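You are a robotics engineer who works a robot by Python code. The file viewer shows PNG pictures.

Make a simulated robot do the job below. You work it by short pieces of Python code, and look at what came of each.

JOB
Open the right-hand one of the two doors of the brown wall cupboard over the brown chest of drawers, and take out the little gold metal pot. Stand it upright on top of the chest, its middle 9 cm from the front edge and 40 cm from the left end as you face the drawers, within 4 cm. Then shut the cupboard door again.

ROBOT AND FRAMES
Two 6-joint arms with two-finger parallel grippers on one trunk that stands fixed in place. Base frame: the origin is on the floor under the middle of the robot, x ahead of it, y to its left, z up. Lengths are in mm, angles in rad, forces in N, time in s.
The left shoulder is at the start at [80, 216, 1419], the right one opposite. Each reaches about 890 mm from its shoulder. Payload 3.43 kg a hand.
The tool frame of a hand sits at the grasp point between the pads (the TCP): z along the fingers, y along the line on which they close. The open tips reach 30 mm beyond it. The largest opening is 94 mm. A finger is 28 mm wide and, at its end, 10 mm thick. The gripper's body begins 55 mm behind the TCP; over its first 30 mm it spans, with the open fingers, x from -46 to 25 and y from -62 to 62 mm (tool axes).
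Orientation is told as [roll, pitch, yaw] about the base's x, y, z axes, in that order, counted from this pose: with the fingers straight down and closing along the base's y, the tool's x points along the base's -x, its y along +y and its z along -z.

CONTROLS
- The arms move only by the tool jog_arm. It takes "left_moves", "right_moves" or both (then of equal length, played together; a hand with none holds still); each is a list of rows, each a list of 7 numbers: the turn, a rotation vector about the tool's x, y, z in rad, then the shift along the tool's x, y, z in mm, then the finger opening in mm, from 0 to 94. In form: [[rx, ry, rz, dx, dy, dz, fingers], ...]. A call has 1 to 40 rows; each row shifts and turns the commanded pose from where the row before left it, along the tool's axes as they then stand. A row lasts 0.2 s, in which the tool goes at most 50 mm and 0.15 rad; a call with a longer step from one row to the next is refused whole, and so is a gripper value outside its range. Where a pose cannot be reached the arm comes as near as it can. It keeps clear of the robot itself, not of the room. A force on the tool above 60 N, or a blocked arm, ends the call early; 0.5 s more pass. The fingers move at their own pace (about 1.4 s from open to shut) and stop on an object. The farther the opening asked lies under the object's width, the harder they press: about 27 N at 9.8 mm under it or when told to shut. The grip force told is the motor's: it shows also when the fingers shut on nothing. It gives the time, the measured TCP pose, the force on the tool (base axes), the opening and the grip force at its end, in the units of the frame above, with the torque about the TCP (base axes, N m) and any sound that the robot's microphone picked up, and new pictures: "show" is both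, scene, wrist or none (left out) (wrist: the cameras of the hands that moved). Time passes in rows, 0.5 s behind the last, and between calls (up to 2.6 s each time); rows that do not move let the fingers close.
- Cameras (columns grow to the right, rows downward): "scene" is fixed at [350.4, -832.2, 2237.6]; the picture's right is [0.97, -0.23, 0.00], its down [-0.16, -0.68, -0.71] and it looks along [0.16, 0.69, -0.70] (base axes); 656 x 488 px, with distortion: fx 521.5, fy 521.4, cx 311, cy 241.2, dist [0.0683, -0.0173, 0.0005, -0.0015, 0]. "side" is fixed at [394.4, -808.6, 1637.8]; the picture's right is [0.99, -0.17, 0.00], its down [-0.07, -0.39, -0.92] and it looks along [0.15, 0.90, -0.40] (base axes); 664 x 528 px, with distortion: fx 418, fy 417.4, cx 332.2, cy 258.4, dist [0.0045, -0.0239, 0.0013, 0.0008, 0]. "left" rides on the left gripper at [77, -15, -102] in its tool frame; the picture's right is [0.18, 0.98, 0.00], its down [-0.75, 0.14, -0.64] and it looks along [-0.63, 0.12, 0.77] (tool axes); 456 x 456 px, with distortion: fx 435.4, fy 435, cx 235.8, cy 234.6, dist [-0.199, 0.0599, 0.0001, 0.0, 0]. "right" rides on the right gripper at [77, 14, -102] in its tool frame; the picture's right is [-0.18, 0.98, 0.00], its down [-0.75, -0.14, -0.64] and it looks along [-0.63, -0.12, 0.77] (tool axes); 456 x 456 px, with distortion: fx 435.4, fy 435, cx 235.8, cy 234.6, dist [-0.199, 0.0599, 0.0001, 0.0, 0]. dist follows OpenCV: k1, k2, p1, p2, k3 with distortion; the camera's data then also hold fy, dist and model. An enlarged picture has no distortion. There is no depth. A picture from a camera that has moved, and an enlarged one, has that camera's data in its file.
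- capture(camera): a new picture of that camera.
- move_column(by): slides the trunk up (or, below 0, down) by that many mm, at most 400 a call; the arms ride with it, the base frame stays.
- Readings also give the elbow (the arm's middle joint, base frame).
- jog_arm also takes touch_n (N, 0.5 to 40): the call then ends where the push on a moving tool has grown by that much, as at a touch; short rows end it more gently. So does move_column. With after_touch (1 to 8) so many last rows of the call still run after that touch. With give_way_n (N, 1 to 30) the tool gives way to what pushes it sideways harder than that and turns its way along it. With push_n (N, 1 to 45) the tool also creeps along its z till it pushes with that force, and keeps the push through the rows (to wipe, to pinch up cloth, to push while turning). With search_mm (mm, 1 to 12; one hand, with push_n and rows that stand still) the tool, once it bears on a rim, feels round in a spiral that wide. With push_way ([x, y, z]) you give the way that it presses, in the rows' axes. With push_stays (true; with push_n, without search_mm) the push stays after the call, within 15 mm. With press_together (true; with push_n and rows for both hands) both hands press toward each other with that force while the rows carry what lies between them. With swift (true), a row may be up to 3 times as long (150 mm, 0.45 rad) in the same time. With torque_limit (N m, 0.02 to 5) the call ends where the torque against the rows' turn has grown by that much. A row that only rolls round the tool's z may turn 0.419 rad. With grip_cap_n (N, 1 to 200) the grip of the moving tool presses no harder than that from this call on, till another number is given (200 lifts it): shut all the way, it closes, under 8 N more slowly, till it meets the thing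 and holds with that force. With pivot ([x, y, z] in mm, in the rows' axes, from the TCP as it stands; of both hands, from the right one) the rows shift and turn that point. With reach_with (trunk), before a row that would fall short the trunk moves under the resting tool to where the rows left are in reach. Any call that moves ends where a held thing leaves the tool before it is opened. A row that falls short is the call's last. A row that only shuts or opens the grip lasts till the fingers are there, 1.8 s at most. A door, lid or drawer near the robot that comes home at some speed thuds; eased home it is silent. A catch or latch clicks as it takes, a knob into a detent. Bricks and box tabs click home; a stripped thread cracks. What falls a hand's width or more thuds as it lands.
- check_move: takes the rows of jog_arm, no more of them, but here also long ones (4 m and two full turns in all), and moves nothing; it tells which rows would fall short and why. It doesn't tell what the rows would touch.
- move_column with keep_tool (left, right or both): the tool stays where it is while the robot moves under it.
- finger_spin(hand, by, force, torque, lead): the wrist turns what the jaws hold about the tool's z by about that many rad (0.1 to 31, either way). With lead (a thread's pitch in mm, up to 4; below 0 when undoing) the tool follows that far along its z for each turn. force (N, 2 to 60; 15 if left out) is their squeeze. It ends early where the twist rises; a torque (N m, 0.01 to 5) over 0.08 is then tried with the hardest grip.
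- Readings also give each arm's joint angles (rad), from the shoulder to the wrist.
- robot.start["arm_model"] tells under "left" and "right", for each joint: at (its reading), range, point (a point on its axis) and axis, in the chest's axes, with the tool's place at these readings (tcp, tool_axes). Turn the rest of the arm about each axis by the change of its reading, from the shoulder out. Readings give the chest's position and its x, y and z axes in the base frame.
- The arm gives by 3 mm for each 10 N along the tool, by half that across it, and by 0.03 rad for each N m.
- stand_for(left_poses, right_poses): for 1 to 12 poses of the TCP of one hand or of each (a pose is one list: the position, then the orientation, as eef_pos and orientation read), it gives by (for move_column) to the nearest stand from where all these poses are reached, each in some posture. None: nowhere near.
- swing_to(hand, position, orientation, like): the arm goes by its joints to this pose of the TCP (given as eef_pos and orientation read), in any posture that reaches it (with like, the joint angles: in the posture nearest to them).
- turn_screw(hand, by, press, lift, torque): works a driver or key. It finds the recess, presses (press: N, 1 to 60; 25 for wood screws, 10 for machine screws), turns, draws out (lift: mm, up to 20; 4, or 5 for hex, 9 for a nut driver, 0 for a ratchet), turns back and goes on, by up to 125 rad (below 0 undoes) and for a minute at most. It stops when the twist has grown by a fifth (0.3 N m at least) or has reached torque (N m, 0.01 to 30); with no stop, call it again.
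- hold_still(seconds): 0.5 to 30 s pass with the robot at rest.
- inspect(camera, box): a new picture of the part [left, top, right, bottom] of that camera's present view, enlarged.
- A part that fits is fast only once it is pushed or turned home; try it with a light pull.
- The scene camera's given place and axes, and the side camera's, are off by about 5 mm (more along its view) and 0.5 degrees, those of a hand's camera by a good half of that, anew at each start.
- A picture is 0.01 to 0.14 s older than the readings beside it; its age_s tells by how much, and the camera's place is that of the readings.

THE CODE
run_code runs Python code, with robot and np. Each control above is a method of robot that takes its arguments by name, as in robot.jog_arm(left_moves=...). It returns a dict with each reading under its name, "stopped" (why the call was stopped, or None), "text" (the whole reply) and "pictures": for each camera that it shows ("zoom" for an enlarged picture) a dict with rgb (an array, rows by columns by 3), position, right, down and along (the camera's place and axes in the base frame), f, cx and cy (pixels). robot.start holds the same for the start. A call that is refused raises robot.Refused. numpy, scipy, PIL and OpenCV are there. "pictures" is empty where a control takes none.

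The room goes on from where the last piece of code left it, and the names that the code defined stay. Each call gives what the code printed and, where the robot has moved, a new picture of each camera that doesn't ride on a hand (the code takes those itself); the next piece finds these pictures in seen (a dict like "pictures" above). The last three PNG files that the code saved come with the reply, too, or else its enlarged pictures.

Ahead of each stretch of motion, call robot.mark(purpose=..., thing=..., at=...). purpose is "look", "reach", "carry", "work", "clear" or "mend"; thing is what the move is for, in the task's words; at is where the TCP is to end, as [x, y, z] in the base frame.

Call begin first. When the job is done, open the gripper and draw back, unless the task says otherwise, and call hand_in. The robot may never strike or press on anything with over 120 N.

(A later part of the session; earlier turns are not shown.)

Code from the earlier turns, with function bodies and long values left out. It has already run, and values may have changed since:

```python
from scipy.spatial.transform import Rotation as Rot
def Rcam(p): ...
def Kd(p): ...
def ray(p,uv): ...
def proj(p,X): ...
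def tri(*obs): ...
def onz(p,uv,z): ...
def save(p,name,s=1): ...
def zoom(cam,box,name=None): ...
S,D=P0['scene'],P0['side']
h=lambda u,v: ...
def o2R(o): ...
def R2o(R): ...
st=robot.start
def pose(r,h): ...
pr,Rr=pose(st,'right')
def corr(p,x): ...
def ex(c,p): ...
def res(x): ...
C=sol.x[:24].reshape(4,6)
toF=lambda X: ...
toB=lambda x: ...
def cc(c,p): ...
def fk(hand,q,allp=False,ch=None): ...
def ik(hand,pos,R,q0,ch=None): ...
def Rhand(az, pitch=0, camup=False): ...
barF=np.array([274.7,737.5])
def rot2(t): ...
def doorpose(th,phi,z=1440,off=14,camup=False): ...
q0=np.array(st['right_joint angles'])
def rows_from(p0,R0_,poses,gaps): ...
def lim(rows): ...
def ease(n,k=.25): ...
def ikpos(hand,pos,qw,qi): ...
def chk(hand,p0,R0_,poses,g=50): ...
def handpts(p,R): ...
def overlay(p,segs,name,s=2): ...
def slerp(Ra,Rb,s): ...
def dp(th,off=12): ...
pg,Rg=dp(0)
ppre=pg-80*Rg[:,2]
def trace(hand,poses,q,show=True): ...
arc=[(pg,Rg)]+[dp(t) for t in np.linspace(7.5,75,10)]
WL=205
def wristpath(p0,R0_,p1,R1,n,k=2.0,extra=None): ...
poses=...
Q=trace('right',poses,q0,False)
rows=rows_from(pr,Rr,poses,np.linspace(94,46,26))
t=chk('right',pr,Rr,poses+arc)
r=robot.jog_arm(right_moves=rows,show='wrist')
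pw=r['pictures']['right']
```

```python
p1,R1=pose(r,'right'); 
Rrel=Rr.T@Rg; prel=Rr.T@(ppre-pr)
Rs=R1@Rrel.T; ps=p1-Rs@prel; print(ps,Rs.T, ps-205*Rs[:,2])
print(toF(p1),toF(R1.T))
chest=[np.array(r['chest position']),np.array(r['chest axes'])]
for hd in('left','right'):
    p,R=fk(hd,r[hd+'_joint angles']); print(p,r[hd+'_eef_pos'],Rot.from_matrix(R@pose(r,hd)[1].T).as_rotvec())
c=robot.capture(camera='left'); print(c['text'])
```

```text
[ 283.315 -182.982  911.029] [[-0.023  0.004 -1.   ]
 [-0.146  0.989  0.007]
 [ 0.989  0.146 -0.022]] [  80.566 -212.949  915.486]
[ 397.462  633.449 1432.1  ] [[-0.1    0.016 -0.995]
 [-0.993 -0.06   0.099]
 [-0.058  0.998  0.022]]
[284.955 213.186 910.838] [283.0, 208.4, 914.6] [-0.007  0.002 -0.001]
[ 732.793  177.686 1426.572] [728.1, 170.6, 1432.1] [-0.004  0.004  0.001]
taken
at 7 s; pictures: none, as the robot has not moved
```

```python
def bez(P,s):
    P=[np.array(p,float) for p in P]
    while len(P)>1: P=[a+(b-a)*s for a,b in zip(P[:-1],P[1:])]
    return P[0]
ppre=pg-48*Rg[:,2]
poses=[(bez([p1,ppre-30*Rg[:,2],ppre],s),slerp(R1,Rg,s)) for s in ease(7)]
rows=rows_from(p1,R1,poses,46); t=chk('right',p1,R1,poses+arc); print(lim(rows),t)
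assert t=='every row is in reach'
robot.mark(purpose='reach',thing='handle of the right-hand cupboard door',at=[float(v) for v in pg])
r=robot.jog_arm(right_moves=rows,show='wrist'); print(r['text'],ppre)
p1,R1=pose(r,'right'); print(p1-ppre,Rot.from_matrix(R1@Rg.T).as_rotvec())
pw=r['pictures']['right']
overlay(pw,[(toB([*barF,1385]),toB([*barF,1495])),(toB([205,737.5,1385]),toB([205,737.5,1495]))],'w.png')
```

```text
(7, np.float64(0.025), np.float64(31.7)) every row is in reach
clock: 8.4
left_eef_pos: [283.1, 208.3, 914.6]
left_orientation: [0.297, -1.545, -0.306]
left_wrist_force: [0.6, 0.2, 0.4]
left_moment: [0.02, 0.02, 0.0]
left_finger_gap: 94.0
left_grasp_force: 0.0
left_joint angles: [-0.003, -0.792, 0.0, 1.717, -0.012, 0.621, 0.009]
left_elbow: [-153.0, 217.6, 1139.3]
right_eef_pos: [678.5, 281.6, 1440.5]
right_orientation: [-0.288, -1.57, 1.215]
right_wrist_force: [0.1, 0.2, -0.9]
right_moment: [0.0, 0.04, 0.03]
right_finger_gap: 45.3
right_grasp_force: 0.0
right_joint angles: [-0.618, 1.004, 0.0, 1.29, -2.695, 0.784, 2.81]
right_elbow: [346.3, -30.3, 1256.4]
right joints allow a turn about the tool's z of: [0.175, -5.76]
trunk travel left (down, up): [-750.0, 90.0]
chest position: [-4.4, -7.4, 1418.5]
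chest axes: [[1.0, -0.0003, 0.0026], [0.0003, 1.0, 0.0049], [-0.0026, -0.0049, 1.0]] [ 678.185  282.809 1440.   ]
[ 0.315 -1.209  0.5  ] [-0.001  0.    -0.003]
at 8 s; pictures: scene, side, w.png
```

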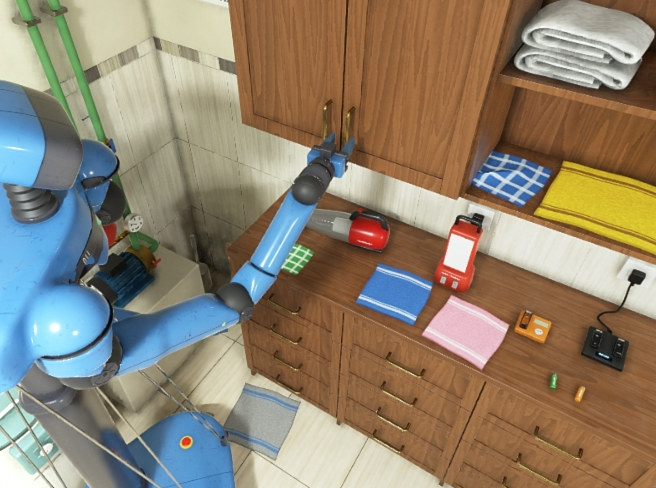

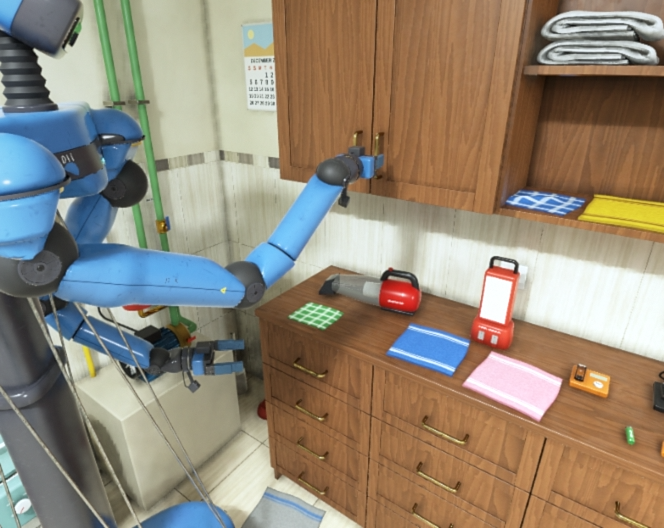

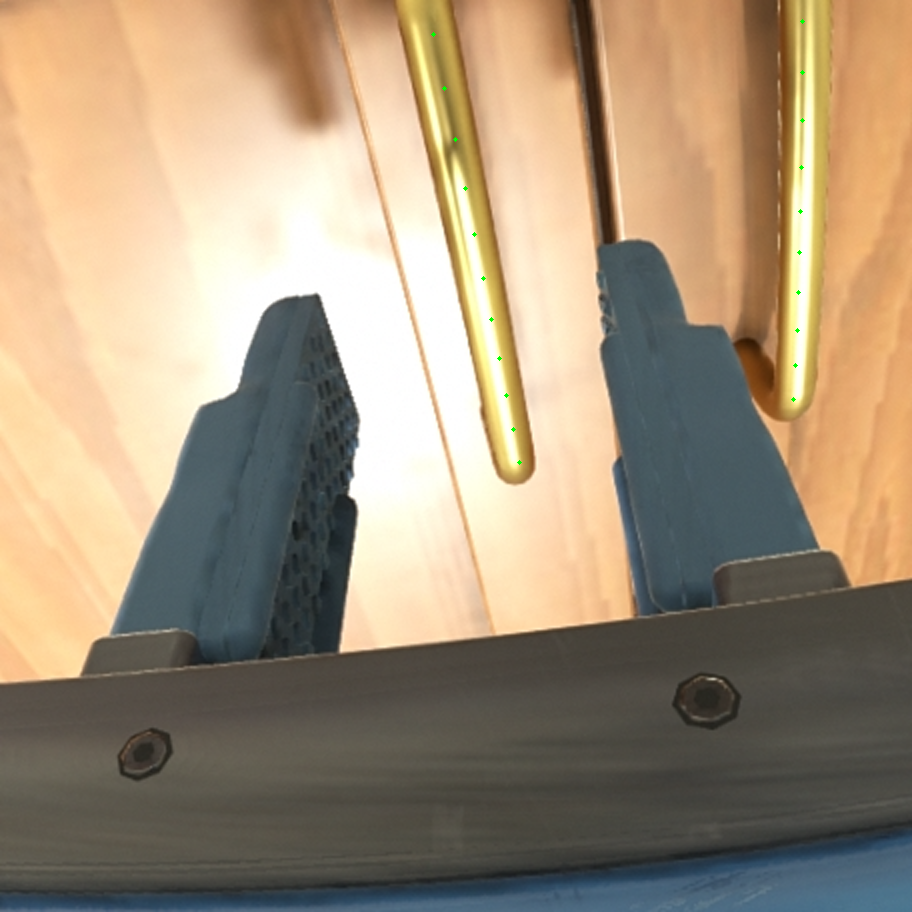

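```python
def dp(th,off=10): 
    az=8+(46-8)*th/75
    return doorpose(th,th-az,off=off)
pg,Rg=dp(0)
poses=[(p1+(pg-p1)*s,Rg) for s in (.25,.6,.88,1,1)]
rows=rows_from(p1,R1,poses,[46,42,36,28,0])
r=robot.jog_arm(right_moves=rows,show='wrist')
def rep(r,hand):
    p,R=pose(r,hand); f=np.array(r[hand+'_wrist_force'])
    print('stopped',r['stopped'],'| F pos',toF(p),'z',toF(R[:,2]),'| force F',toF(f),'tool',R.T@f,'mom',r[hand+'_moment'],'gap',r[hand+'_finger_gap'],r[hand+'_grasp_force'],r[hand+'_joint angles'])
    for k in r:
        if k not in st and 'allow' not in k: print(k,r[k])
    return p,R
p1,R1=rep(r,'right'); cmdR=(pg,Rg)
save(r['pictures']['right'],'w.png',1.5)
```

```text
stopped None | F pos [ 275.262  728.051 1438.9  ] z [-0.14   0.99  -0.004] | force F [1.486 0.205 1.2  ] tool [-1.199 -1.501 -0.01 ] mom [0.11, 0.07, 0.0] gap 9.9 27.0 [-0.644, 1.15, 0.0, 0.963, -2.635, 0.616, 2.71]
at 10 s; pictures: scene, side, w.png
```

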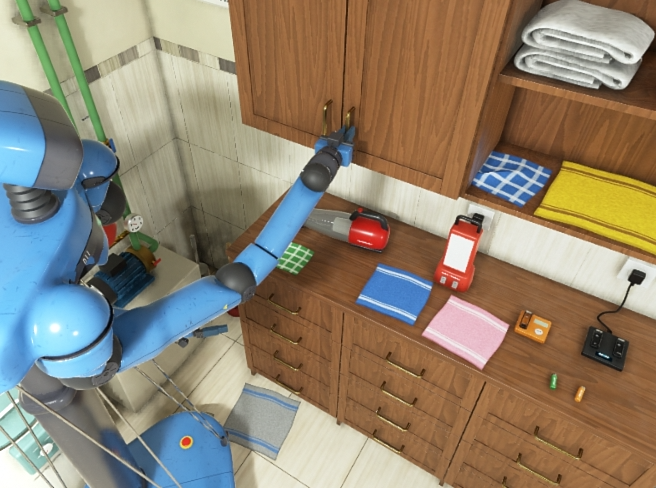

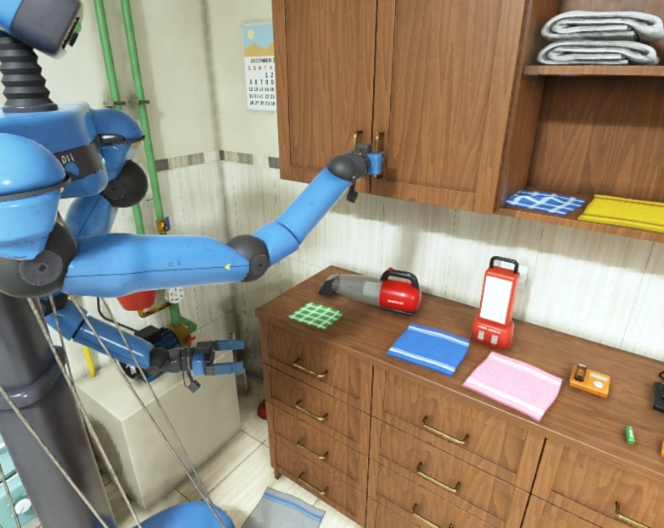

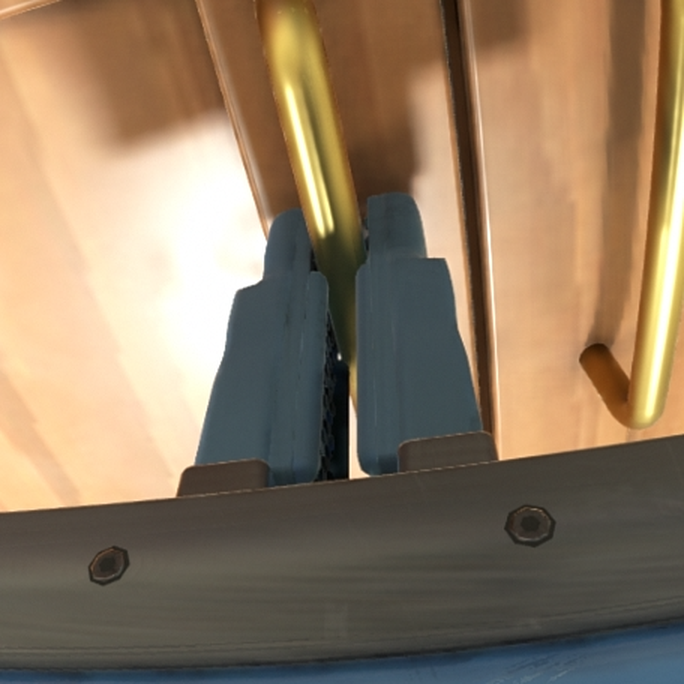

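```python
def dp(th,off=10): 
    az=np.interp(th,[-5,0,6,75,85],[3,8,13.5,46,48])
    return doorpose(th,th-az,off=off)
robot.mark(purpose='work',thing='right-hand cupboard door (pull it open)',at=[float(v) for v in dp(75)[0]])
ths=[.7,2,4,6.5,9.5,13,16.5,20,23,25.5,27]
poses=[dp(t) for t in ths]
r=robot.jog_arm(right_moves=rows_from(*cmdR,poses,0),show='wrist'); cmdR=poses[-1]
p1,R1=rep(r,'right'); print(toF(cmdR[0]),toF(cmdR[1][:,2]))
save(r['pictures']['right'],'w.png',1.5)
```

```text
stopped None | F pos [ 330.106  584.508 1439.3  ] z [-0.409  0.912 -0.006] | force F [-4.111 -1.817 -3.2  ] tool [3.196 4.497 0.042] mom [0.02, 0.04, 0.17] gap 9.9 27.0 [-0.408, 0.897, 0.0, 1.532, -2.211, 1.11, 2.59]
[ 333.093  586.633 1440.   ] [-0.397  0.918  0.   ]
at 13 s; pictures: scene, side, w.png
```

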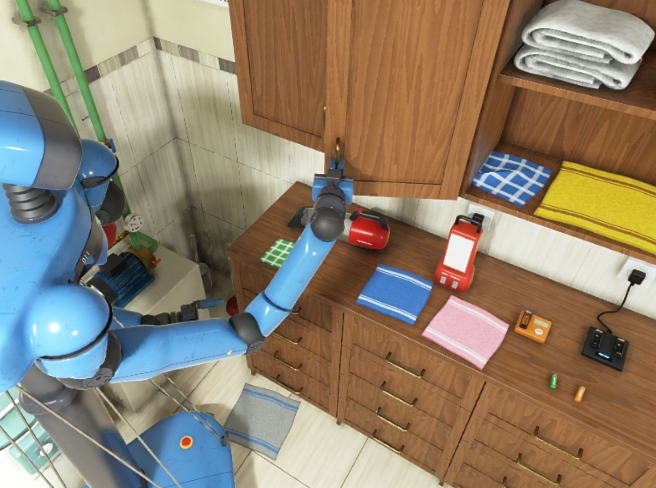

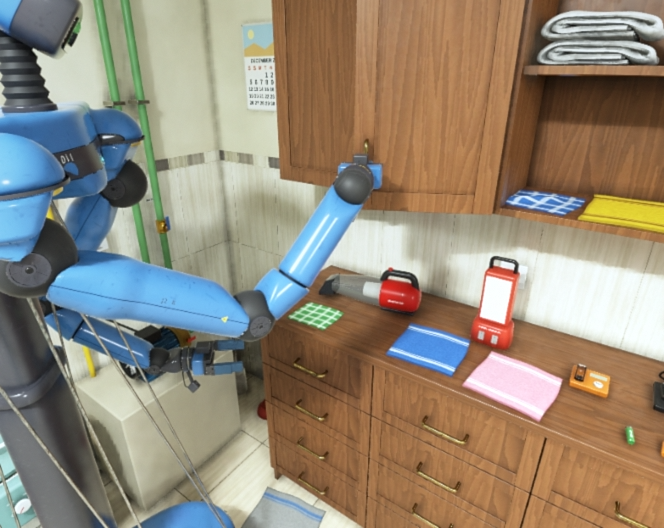

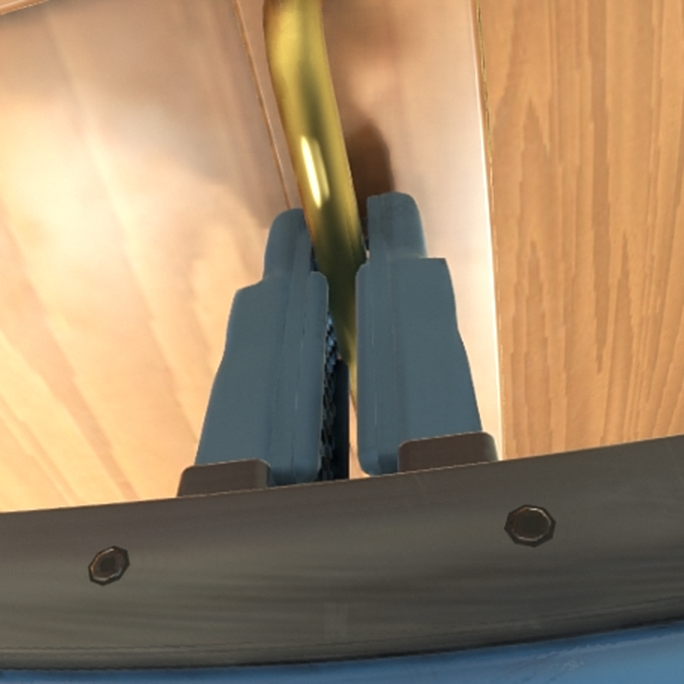

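```python
hinge=np.array([597.5,773.])
ths=27+(76-27)*ease(15)
poses=[dp(t) for t in ths]
t=chk('right',*cmdR,poses,0); print(t); assert t=='every row is in reach'
robot.mark(purpose='work',thing='right-hand cupboard door (pull it open)',at=[float(v) for v in poses[-1][0]])
r=robot.jog_arm(right_moves=rows_from(*cmdR,poses,0),show='wrist'); cmdR=poses[-1]
p1,R1=rep(r,'right'); print(toF(cmdR[0]),toF(cmdR[1][:,2]))
save(r['pictures']['right'],'w.png',1.5)
pL=robot.capture(camera='left')['pictures']['left']; save(pL,'l.png',2)
```

```text
every row is in reach
stopped None | F pos [ 561.876  442.039 1440.5  ] z [-0.725  0.688 -0.004] | force F [-1.221 -3.741 -6.2  ] tool [ 6.192  3.58  -1.665] mom [0.02, -0.07, 0.12] gap 9.9 27.1 [0.096, 1.18, 0.0, 0.908, -1.517, 1.688, 2.087]
[ 561.071  444.279 1440.   ] [-0.722  0.692  0.   ]
at 16 s; pictures: scene, side, w.png, l.png
```

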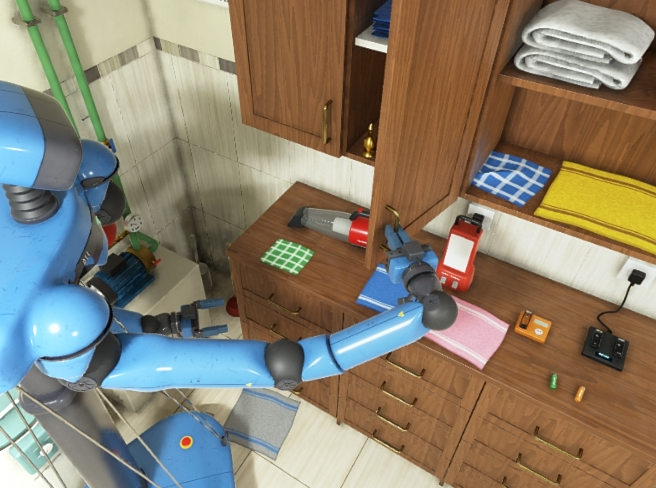

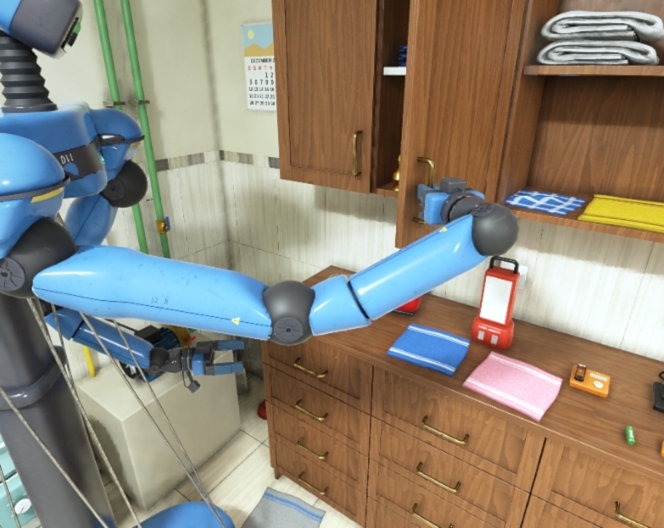

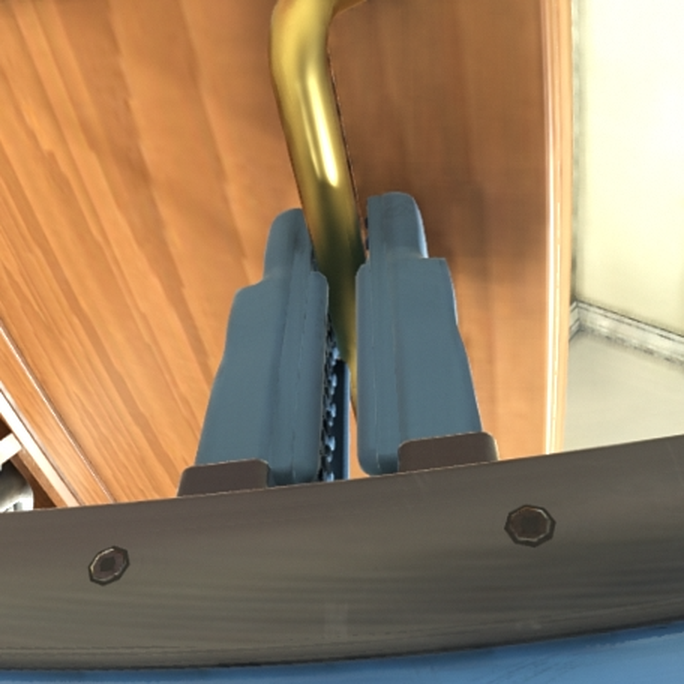

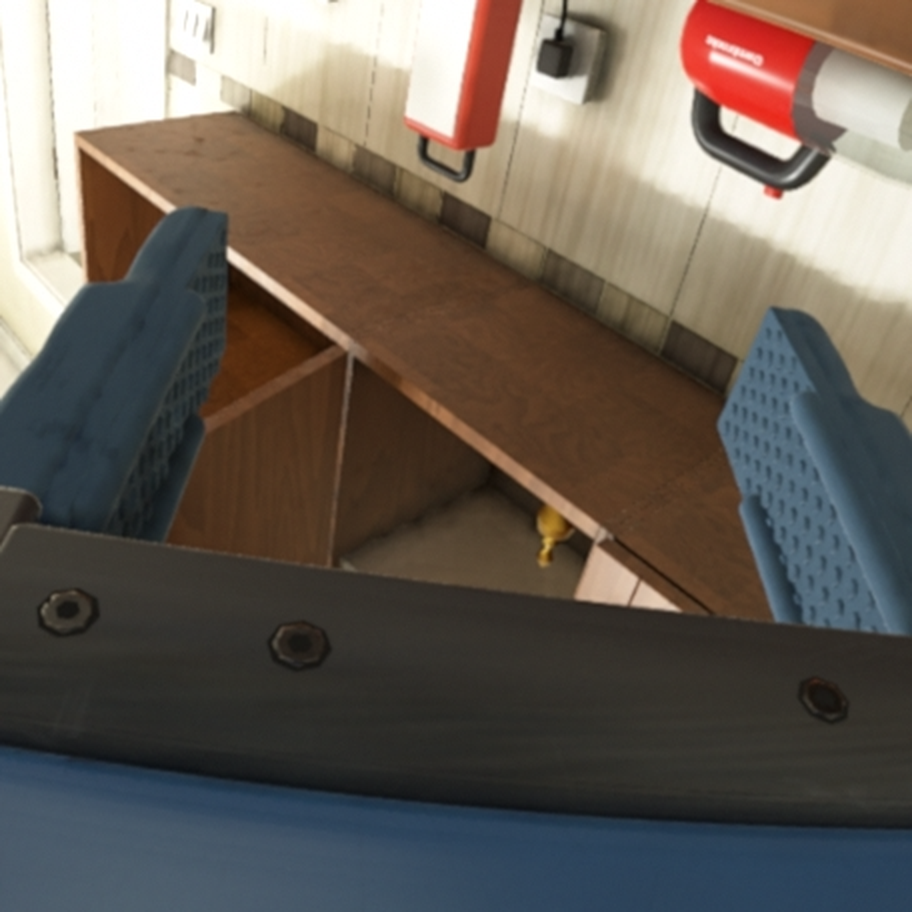

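```python
g1=zoom('scene',[335,110,405,175],'a.png'); g2=zoom('side',[360,140,430,205],'b.png'); g3=zoom('left',[240,228,310,298],'c.png')
```

```text
at 16 s; pictures: a.png, b.png, c.png
```

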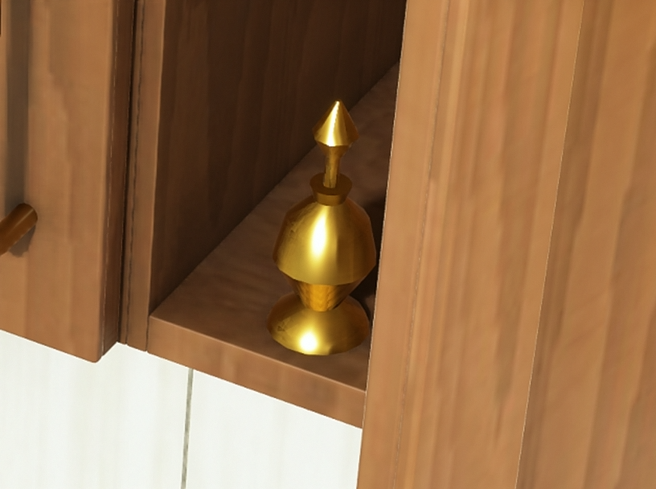

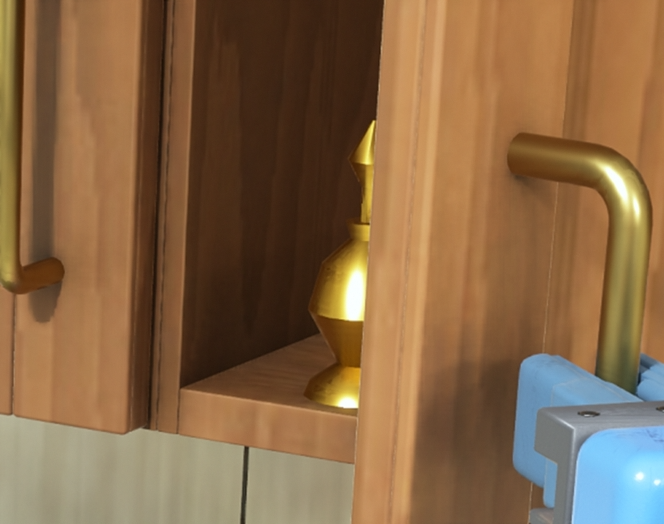

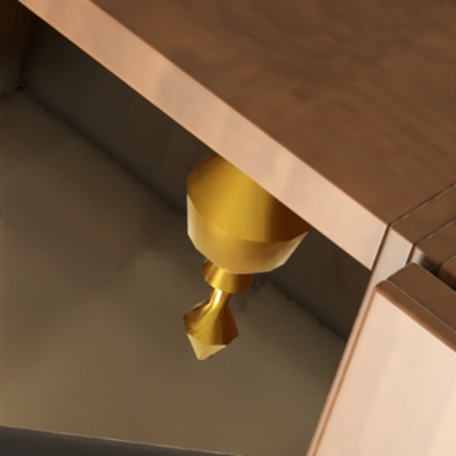

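```python
G1=cc('scene',g1);G2=cc('side',g2)
g3e=dict(g3); 
for k in('right','down','along'): g3e[k]=pL[k]
G3=corr(g3e,C[2])
tip,e=tri((G1,(338,99)),(G2,(374,120)),(G3,(201,361)));print('tip',toF(tip),e)
X,e=tri((G1,(149,316)),(G2,(180,388)),(G3,(372,270)));print('shelf corner',toF(X),e)
zs=X[2]
def prof(p,uv):
    o,v=ray(p,uv); t=((tip[:2]-o[:2])@v[:2])/(v[:2]@v[:2]); X=o+t*v; return round(X[2]-zs,1),round(np.linalg.norm(X[:2]-tip[:2]),1)
for uv in[(304,393),(310,381),(335,362),(309,310),(322,265),(352,238),(348,225),(360,200),(350,160)]: print('side',uv,prof(G2,uv))
for uv in[(266,318),(369,328),(273,246),(376,255),(287,213),(369,222)]: print('scene',uv,prof(G1,uv))
for uv in[(188,180),(309,225),(189,232)]: print('left',uv,prof(G3,uv))
print('foot',toF(onz(G1,(317.5,322),zs+1)))
S1=cc('scene',seen['scene']);D1=cc('side',seen['side'])
X,e=tri((S1,(356,44)),(D1,(384,75)));print('upper shelf',toF(X),e)
for n,uv in[('blue L',(711,602)),('blue B',(757,527)),('vac',(735,503)),('vac2',(765,505))]: print(n,toF(onz(cc('scene',S),h(*uv),878)))
for n,a,b in[('vac top',(720,421),(781,538)),('lamp top',(938,437),(1008,516)),('lamp top L',(917,432),(987,514))]: 
    X,e=tri((cc('scene',S),h(*a)),(cc('side',D),h(*b)));print(n,toF(X),e)
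```

```text
tip [ 308.073  820.315 1437.856] [0.9, 0.6, 1.5]
shelf corner [ 249.495  791.932 1336.848] [0.9, 1.1, 1.9]
side (304, 393) (np.float64(1.0), np.float64(19.7))
side (310, 381) (np.float64(5.6), np.float64(17.8))
side (335, 362) (np.float64(13.0), np.float64(9.1))
side (309, 310) (np.float64(32.0), np.float64(19.7))
side (322, 265) (np.float64(48.7), np.float64(15.9))
side (352, 238) (np.float64(58.9), np.float64(5.7))
side (348, 225) (np.float64(63.6), np.float64(7.4))
side (360, 200) (np.float64(72.7), np.float64(3.7))
side (350, 160) (np.float64(86.9), np.float64(8.1))
scene (266, 318) (np.float64(2.5), np.float64(20.6))
scene (369, 328) (np.float64(1.4), np.float64(19.3))
scene (273, 246) (np.float64(35.7), np.float64(20.2))
scene (376, 255) (np.float64(35.0), np.float64(19.1))
scene (287, 213) (np.float64(50.8), np.float64(15.9))
scene (369, 222) (np.float64(49.5), np.float64(15.2))
left (188, 180) (np.float64(31.3), np.float64(20.7))
left (309, 225) (np.float64(33.7), np.float64(17.2))
left (189, 232) (np.float64(50.6), np.float64(16.0))
foot [ 306.74   821.595 1337.848]
upper shelf [ 247.201  812.997 1650.375] [0.6, 0.6]
blue L [383.112 654.347 878.   ]
blue B [372.227 845.483 878.   ]
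vac [312.072 877.588 878.   ]
vac2 [360.3   901.495 878.   ]
vac top [ 257.264  902.493 1031.087] [0.2, 0.2]
lamp top [ 617.13   908.709 1160.415] [0.0, 0.0]
lamp top L [ 586.568  908.067 1156.382] [1.3, 1.3]
at 16 s; pictures: none, as the robot has not moved
```

```python
chest=[np.array(r['chest position']),np.array(r['chest axes'])]
pl1,Rl1=pose(r,'left'); ql=np.array(r['left_joint angles']); print(pl1,ql)
potF=np.array([307.5,821,zs]); ZT=874.5
Rgr=Rhand(3,22,True); OFF=12; GH=35
pgr=toB(potF+[0,0,GH])-OFF*Rgr[:,2]
plook=toB([302,680,1425]); Rlook=Rhand(-4,3,True)
Rz=lambda t:Rot.from_rotvec([0,0,t]).as_matrix()
def lpath(n):
    w0=pl1-WL*Rl1[:,2];w1=plook-WL*Rlook[:,2];out=[]
    Rb=Rlook@Rz(np.pi)
    for s in ease(n,.18):
        R=slerp(Rl1,Rb,1-(1-s)**2.5)@Rz(-np.pi*s)
        out.append((w0+(w1-w0)*s+WL*R[:,2],R))
    return out
posesL=lpath(30)
Q=trace('left',posesL,ql)
tgtF=np.array([-129.3+400,615.9+90,ZT])
Rpl=Rhand(-12,22,True); ppl=toB(tgtF+[0,0,GH])-OFF*Rpl[:,2]
nxt=[(pgr-60*Rgr[:,2],Rgr),(pgr,Rgr),(pgr+toB([0,-110,20]),Rgr)]+[(pgr+toB([0,-110,20])+(ppl-pgr-toB([0,-110,20]))*s,slerp(Rgr,Rpl,s)) for s in(.25,.5,.75,1)]
print();trace('left',nxt,Q[-1])
print(lim(rows_from(pl1,Rl1,posesL,60)),chk('left',pl1,Rl1,posesL+nxt))
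```

```text
[280.5 208.2 914.4] [-0.01  -0.792  0.     1.716  0.     0.621 -0.002]
[ 0.908 -0.808  0.     1.729 -1.15   1.045  0.819] 0.0 [ 53. 347. 916.] [ 0.71  0.7  -0.02] [-93. 204. 921.] [ -66.  -25. 1142.]
[ 1.867 -0.818  0.     1.754 -1.757  1.781  0.954] 0.0 [ 55. 353. 922.] [ 0.7   0.72 -0.02] [-89. 207. 927.] [ 118.   96. 1145.]
[ 1.867 -0.848  0.     1.794 -1.73   1.749  1.03 ] 7.7 [ 57. 363. 931.] [ 0.67  0.74 -0.02] [-84. 204. 936.] [ 125.   92. 1152.]
[ 1.867 -0.887  0.     1.848 -1.696  1.708  1.134] 18.7 [ 60. 376. 945.] [ 0.64  0.77 -0.03] [-77. 201. 950.] [ 134.   87. 1162.]
[ 1.867 -0.934  0.     1.914 -1.66   1.662  1.266] 33.0 [ 64. 393. 962.] [ 0.6   0.8  -0.03] [-70. 197. 967.] [ 144.   82. 1174.]
[ 1.867 -0.987  0.     1.991 -1.627  1.615  1.423] 50.2 [ 69. 411. 982.] [ 0.55  0.84 -0.03] [-64. 193. 987.] [ 155.   76. 1189.]
[ 1.867 -1.037  0.     2.066 -1.602  1.576  1.578] 67.4 [  75.  428. 1003.] [ 0.5   0.87 -0.03] [ -58.  190. 1008.] [ 165.   70. 1203.]
[ 1.867 -1.085  0.     2.139 -1.583  1.543  1.732] 84.5 [  81.  444. 1023.] [ 0.45  0.89 -0.04] [ -53.  188. 1028.] [ 174.   66. 1217.]
[ 1.867 -1.131  0.     2.209 -1.568  1.515  1.885] 101.4 [  87.  460. 1044.] [ 0.41  0.91 -0.04] [ -49.  186. 1049.] [ 182.   61. 1232.]
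[ 1.867 -1.152  0.     2.266 -1.557  1.508  2.049] 118.3 [  94.  474. 1064.] [ 0.36  0.93 -0.04] [ -52.  187. 1065.] [ 185.   59. 1238.]
[ 1.867 -1.152  0.     2.317 -1.55   1.514  2.228] 135.9 [ 101.  489. 1085.] [ 0.32  0.94 -0.04] [ -59.  191. 1079.] [ 185.   59. 1238.]
[ 1.867 -1.152  0.     2.372 -1.546  1.521  2.411] 153.8 [ 109.  502. 1106.] [ 0.29  0.96 -0.04] [ -66.  195. 1095.] [ 185.   59. 1238.]
[ 1.867 -1.152  0.     2.433 -1.547  1.527  2.601] 171.9 [ 118.  515. 1126.] [ 0.25  0.97 -0.04] [ -74.  199. 1112.] [ 185.   59. 1238.]
[ 1.867 -1.152  0.     2.5   -1.551  1.534  2.796] 189.9 [ 127.  528. 1147.] [ 0.22  0.97 -0.05] [ -80.  202. 1132.] [ 185.   59. 1238.]
[ 1.867 -1.152  0.     2.566 -1.554  1.54   2.99 ] 207.9 [ 137.  540. 1168.] [ 0.2   0.98 -0.05] [ -86.  205. 1152.] [ 185.   59. 1238.]
[ 1.867 -1.152  0.     2.561 -1.512  1.543  3.002] 227.5 [ 148.  552. 1189.] [ 0.17  0.98 -0.05] [ -86.  205. 1151.] [ 185.   59. 1238.]
[ 1.867 -1.152  0.     2.549 -1.468  1.547  3.002] 250.2 [ 159.  564. 1209.] [ 0.15  0.99 -0.05] [ -85.  205. 1147.] [ 185.   59. 1238.]
[ 1.867 -1.152  0.     2.538 -1.426  1.553  3.002] 275.4 [ 171.  575. 1230.] [ 0.13  0.99 -0.05] [ -84.  204. 1144.] [ 185.   59. 1238.]
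[-0.175  0.058  0.     2.311 -0.974 -1.131  2.699] 0.0 [ 183.  587. 1251.] [ 0.12  0.99 -0.05] [ 159.  384. 1261.] [ -46.  242. 1060.]
[-0.174  0.147  0.     2.283 -0.963 -1.172  2.777] 0.0 [ 196.  598. 1272.] [ 0.1   0.99 -0.05] [ 174.  395. 1282.] [ -20.  260. 1066.]
[-0.173  0.234  0.     2.247 -0.955 -1.208  2.863] 0.0 [ 209.  610. 1293.] [ 0.09  0.99 -0.05] [ 190.  406. 1303.] [   5.  278. 1075.]
[-0.172  0.32   0.     2.204 -0.949 -1.237  2.956] 0.0 [ 223.  621. 1314.] [ 0.09  1.   -0.05] [ 205.  417. 1324.] [  29.  295. 1087.]
[-0.163  0.41   0.     2.172 -0.909 -1.277  3.002] 7.4 [ 237.  632. 1335.] [ 0.08  1.   -0.05] [ 216.  428. 1351.] [  52.  313. 1102.]
[-0.146  0.501  0.     2.148 -0.841 -1.327  3.002] 22.8 [ 252.  643. 1355.] [ 0.07  1.   -0.05] [ 221.  440. 1382.] [  73.  332. 1119.]
[-0.129  0.587  0.     2.12  -0.776 -1.367  3.002] 40.1 [ 267.  654. 1376.] [ 0.07  1.   -0.05] [ 224.  451. 1410.] [  91.  350. 1138.]
[-0.114  0.654  0.     2.093 -0.725 -1.392  3.002] 55.9 [ 279.  664. 1394.] [ 0.07  1.   -0.05] [ 227.  460. 1433.] [ 103.  364. 1154.]
[-0.103  0.702  0.     2.069 -0.687 -1.405  3.002] 68.9 [ 289.  671. 1408.] [ 0.07  1.   -0.05] [ 228.  467. 1449.] [ 111.  374. 1166.]
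[-0.096  0.735  0.     2.051 -0.661 -1.41   3.002] 78.6 [ 296.  676. 1417.] [ 0.07  1.   -0.05] [ 229.  472. 1460.] [ 116.  380. 1175.]
[-0.091  0.754  0.     2.04  -0.645 -1.412  3.002] 84.5 [ 301.  679. 1423.] [ 0.07  1.   -0.05] [ 230.  475. 1466.] [ 119.  384. 1180.]
[-0.089  0.76   0.     2.036 -0.64  -1.413  3.002] 86.5 [ 302.  680. 1425.] [ 0.07  1.   -0.05] [ 230.  476. 1468.] [ 120.  385. 1182.]

[ 0.002  0.933  0.     1.73  -0.608 -1.588  3.002] 111.1 [ 311.  754. 1399.] [-0.05  0.93 -0.37] [ 257.  556. 1498.] [ 129.  430. 1233.]
[ 0.109  0.934  0.     1.592 -0.445 -1.417  3.002] 117.7 [ 308.  810. 1376.] [-0.05  0.93 -0.37] [ 239.  619. 1471.] [ 104.  453. 1233.]
[-0.093  0.892  0.     1.864 -0.738 -1.709  3.002] 104.8 [ 308.  700. 1396.] [-0.05  0.93 -0.37] [ 262.  500. 1501.] [ 143.  403. 1221.]
[-0.004  0.613  0.     1.947 -0.5   -1.513  3.002] 120.2 [ 298.  699. 1276.] [ 0.01  0.93 -0.37] [ 224.  521. 1389.] [  77.  377. 1144.]
[ 0.162  0.308  0.     1.87  -0.086 -0.988  3.002] 123.1 [ 288.  697. 1155.] [ 0.07  0.92 -0.37] [ 158.  555. 1236.] [  -8.  327. 1085.]
[ 0.214  0.172  0.     1.585  0.139 -0.5    3.002] 106.6 [ 278.  696. 1035.] [ 0.13  0.92 -0.37] [ 134.  559. 1091.] [ -40.  292. 1069.]
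[ 0.195  0.209  0.     1.131  0.255 -0.064  3.002] 82.2 [268. 695. 914.] [ 0.19  0.91 -0.37] [138. 550. 964.] [ -31.  302. 1073.]
(30, np.float64(0.144), np.float64(28.0)) every row is in reach
at 16 s; pictures: scene, side
```

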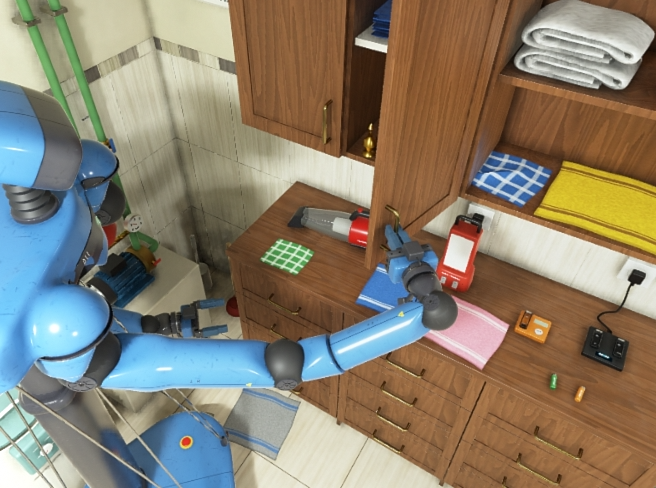

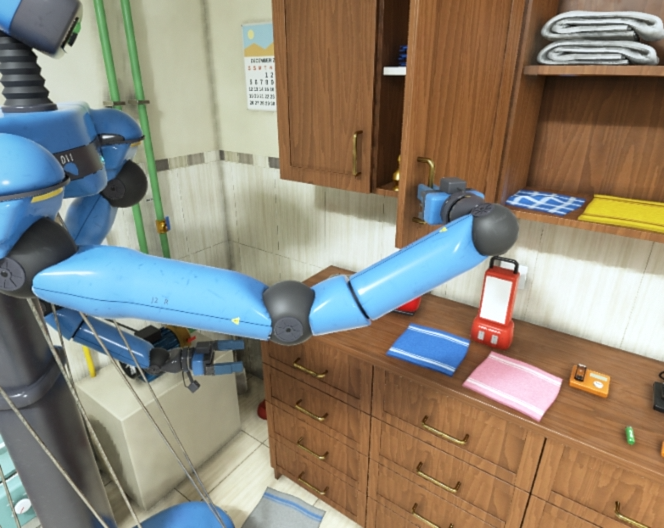

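```python
plook=toB([305,645,1435]); Rlook=Rhand(-3,2,True)
posesL=lpath(30)
Q=trace('left',posesL[::-1][:24],[0,.7,0,2,2.2,1.2,.5],False); print(Q[::4]); trace('left',nxt,Q[0])
rows=rows_from(pl1,Rl1,posesL,np.linspace(94,66,30)); t=chk('left',pl1,Rl1,posesL+nxt); print(lim(rows),t)
assert t=='every row is in reach'
robot.mark(purpose='reach',thing='little gold metal pot',at=[float(v) for v in pgr])
r=robot.jog_arm(left_moves=rows,show='wrist'); cmdL=posesL[-1]
pl2,Rl2=rep(r,'left'); rep(r,'right'); print(pl2-plook,Rot.from_matrix(Rl2@Rlook.T).as_rotvec())
pw=r['pictures']['left']; pw_look=pw
overlay(pw,[(toB(potF),toB(potF+[0,0,101])),(toB([249.5,792,zs]),toB([249.5,792,zs+150])),(toB([249.5,792,zs]),toB([450,792,zs]))],'w.png')
```

```text
[[-0.242  0.742  0.     1.923  2.122  1.345  0.403]
 [-0.242  0.626  0.     2.03   2.121  1.34   0.222]
 [-0.245  0.31   0.     2.245  2.109  1.281 -0.181]
 [-0.249 -0.045  0.     2.364  2.071  1.137 -0.488]
 [-0.256 -0.385  0.     2.357  1.945  0.919 -0.668]
 [-0.271 -0.641  0.     2.226  1.632  0.701 -0.695]]
[-0.07   0.978  0.     1.504  2.317  1.52   0.508] 0.0 [ 311.  754. 1399.] [-0.05  0.93 -0.37] [ 321.  565. 1476.] [ 151.  419. 1248.]
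[0.005 1.013 0.    1.328 2.365 1.385 0.575] 0.0 [ 308.  810. 1376.] [-0.05  0.93 -0.37] [ 318.  620. 1453.] [ 138.  441. 1259.]
[-0.148  0.906  0.     1.672  2.253  1.616  0.465] 0.0 [ 308.  700. 1396.] [-0.05  0.93 -0.37] [ 318.  510. 1473.] [ 156.  391. 1225.]
[-0.124  0.633  0.     1.746  2.32   1.443  0.579] 0.0 [ 298.  699. 1276.] [ 0.01  0.93 -0.37] [ 296.  509. 1353.] [ 100.  358. 1149.]
[-0.096  0.416  0.     1.688  2.34   1.201  0.733] 0.0 [ 288.  697. 1155.] [ 0.07  0.92 -0.37] [ 273.  508. 1232.] [  47.  323. 1103.]
[-0.065  0.285  0.     1.495  2.273  0.916  0.938] 0.0 [ 278.  696. 1035.] [ 0.13  0.92 -0.37] [ 251.  508. 1111.] [  11.  299. 1082.]
[-0.031  0.272  0.     1.132  1.999  0.625  1.316] 0.0 [268. 695. 914.] [ 0.19  0.91 -0.37] [229. 509. 991.] [   4.  300. 1080.]
(30, np.float64(0.145), np.float64(27.8)) every row is in reach
stopped None | F pos [ 303.003  649.419 1435.1  ] z [ 0.058  0.998 -0.036] | force F [-0.072 -0.212 -0.2  ] tool [-0.207 -0.06  -0.208] mom [0.02, -0.02, -0.01] gap 66.0 0.1 [-0.211, 0.742, 0.0, 1.909, 2.157, 1.328, 0.408]
stopped None | F pos [ 562.018  442.038 1440.5  ] z [-0.725  0.688 -0.005] | force F [-0.806 -5.441 -5.6  ] tool [ 5.598  4.524 -3.131] mom [-0.14, -0.2, 0.02] gap 9.9 27.2 [0.096, 1.178, 0.0, 0.913, -1.517, 1.688, 2.093]
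[1.689 4.546 0.1  ] [-0.002 -0.001 -0.006]
at 24 s; pictures: scene, side, w.png
```

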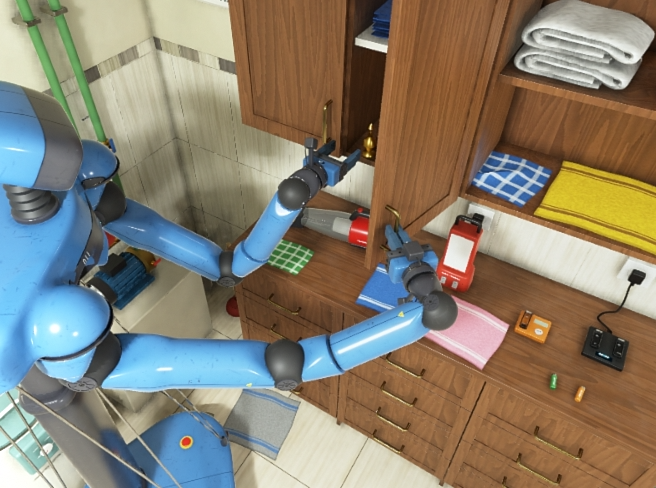

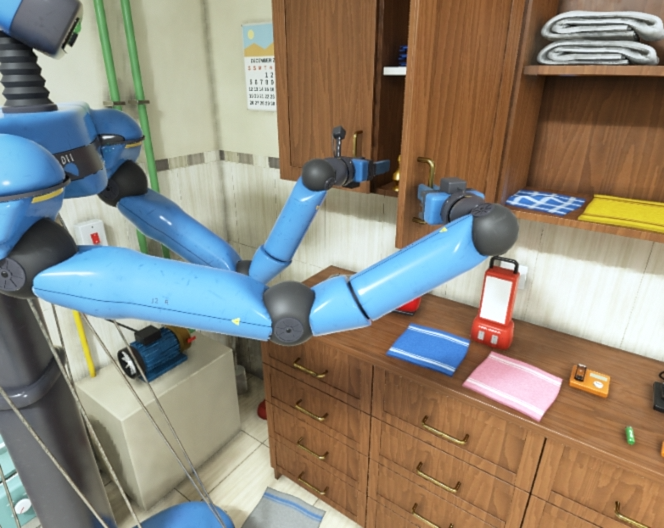

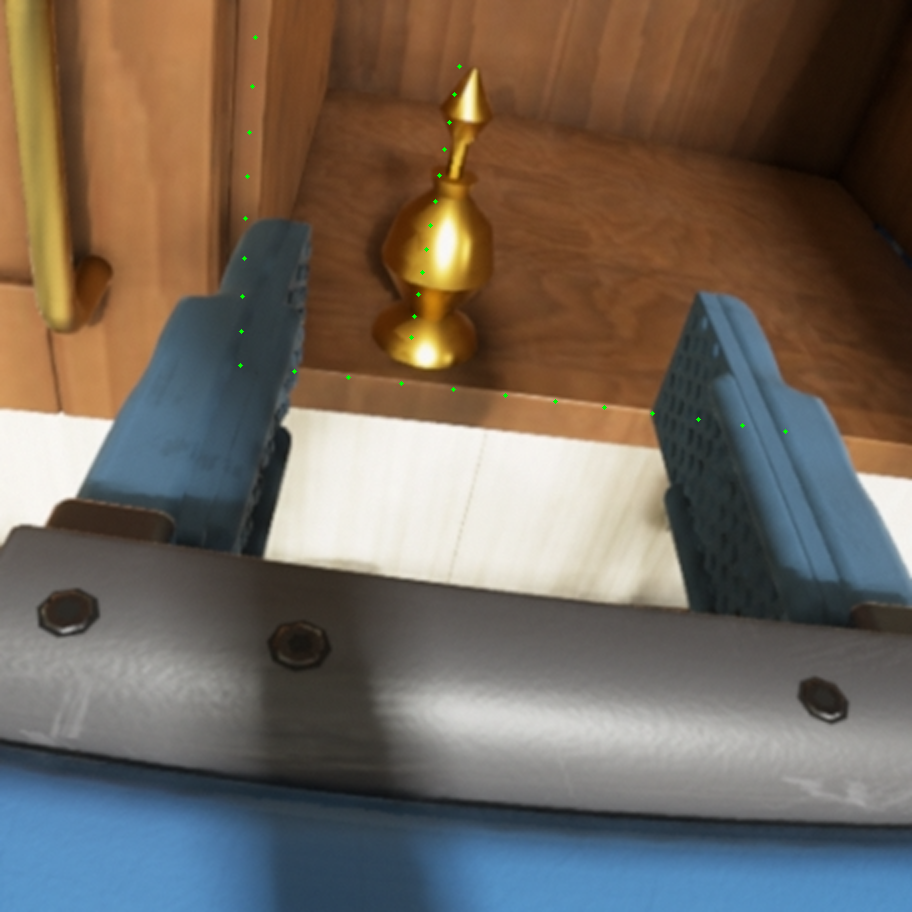

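```python
segs=[(toB([205,737.5,1385]),toB([205,737.5,1495])),(toB([205,771,1379.5]),toB([205,737.5,1379.5])),(toB([237.4,772,1322.6]),toB([237.4,772,1480])),(toB([187.5,772,1322.6]),toB([187.5,772,1370]))]
for s in(-1,1): segs+=[(pl2+Rl2@[14,33*s,30],pl2+Rl2@[-14,33*s,30]),(pl2+Rl2@[14,33*s,30],pl2+Rl2@[14,33*s,-30])]
overlay(pw,segs,'w.png')
gz=zoom('left',[140,20,300,200],'z.png')
print(toF(tri((G1,(338,99)),(G2,(374,120)),(G3,(201,361)),(pw,h(474,66)))[0]))
print(toF(onz(pw,h(424,333),zs+2)),toF(onz(pw,h(474,66),zs+101)))
```

```text
[ 309.246  819.745 1438.372]
[ 312.171  821.551 1338.848] [ 312.138  823.189 1437.848]
at 24 s; pictures: w.png, z.png
```

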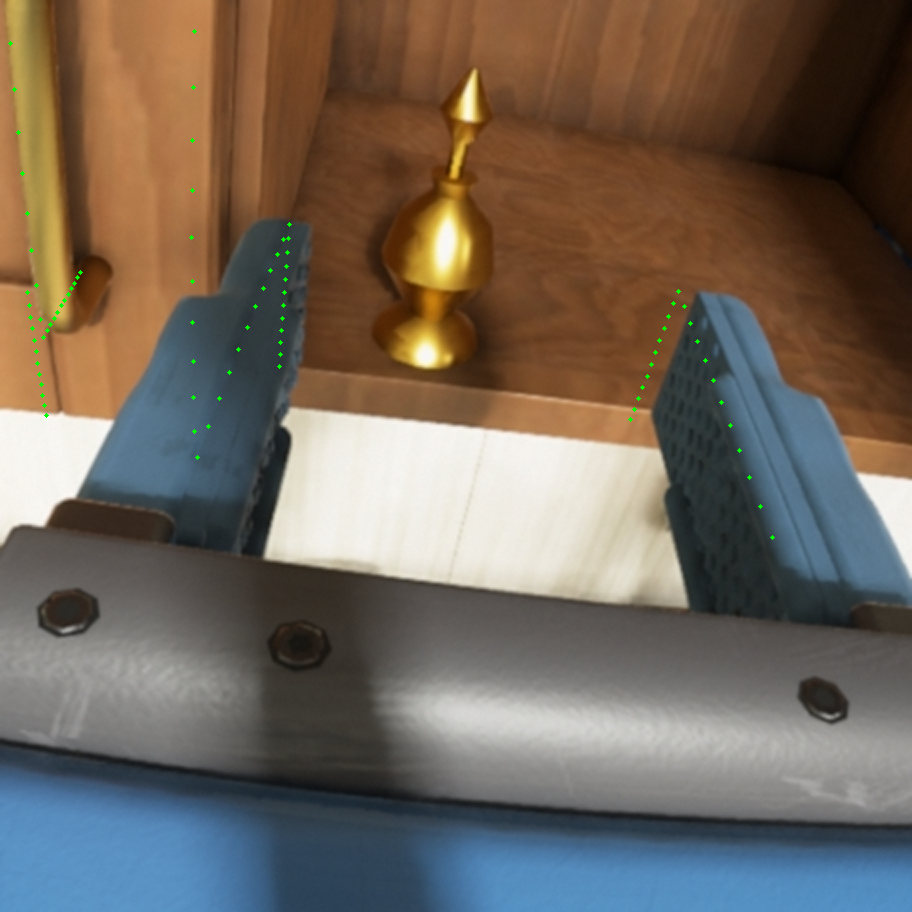

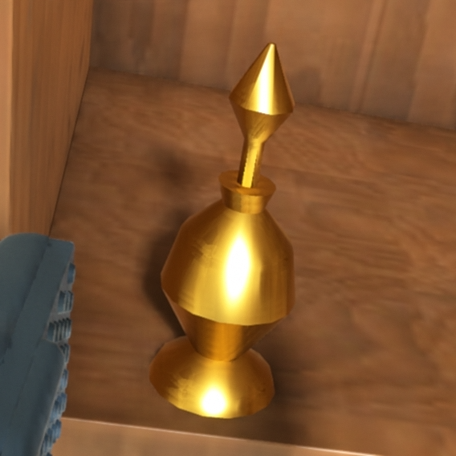

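```python
potF=np.array([308,821.3,zs]); OFF=13; GH=36
pgr=toB(potF+[0,0,GH])-OFF*Rgr[:,2]
n=13; ss=1-(1-ease(n))**1.25
poses=[(bez([pl2,pgr-75*Rgr[:,2],pgr],s),slerp(Rl2,Rgr,min(1,s*1.4))) for s in ss]
rows=rows_from(pl2,Rl2,poses,59); t=chk('left',pl2,Rl2,poses); print(lim(rows),t)
assert t=='every row is in reach'
robot.mark(purpose='reach',thing='little gold metal pot',at=[float(v) for v in pgr])
r=robot.jog_arm(left_moves=rows,show='wrist'); cmdL=poses[-1]
pl3,Rl3=rep(r,'left'); print(toF(pl3-pgr),Rot.from_matrix(Rl3@Rgr.T).as_rotvec())
def lcam(r):
    p=dict(r['pictures']['left']); p['position']=p['position']-3.6*pose(r,'left')[1][:,1]; return p
overlay(lcam(r),[(toB(potF),toB(potF+[0,0,101])),(pl3+Rl3@[0,-29.5,OFF],pl3+Rl3@[0,29.5,OFF])],'w.png')
zoom('scene',[325,105,405,180],'a.png');
```

```text
(13, np.float64(0.062), np.float64(21.9)) every row is in reach
stopped None | F pos [ 308.421  809.836 1376.4  ] z [-0.053  0.925 -0.375] | force F [ 0.424 -0.002 -0.3  ] tool [-0.288  0.424  0.088] mom [0.02, 0.0, 0.01] gap 59.2 0.0 [0.016, 1.021, 0.0, 1.297, 2.372, 1.372, 0.586]
[-0.21   0.573 -1.318] [-0.     0.001  0.005]
at 26 s; pictures: scene, side, w.png, a.png
```

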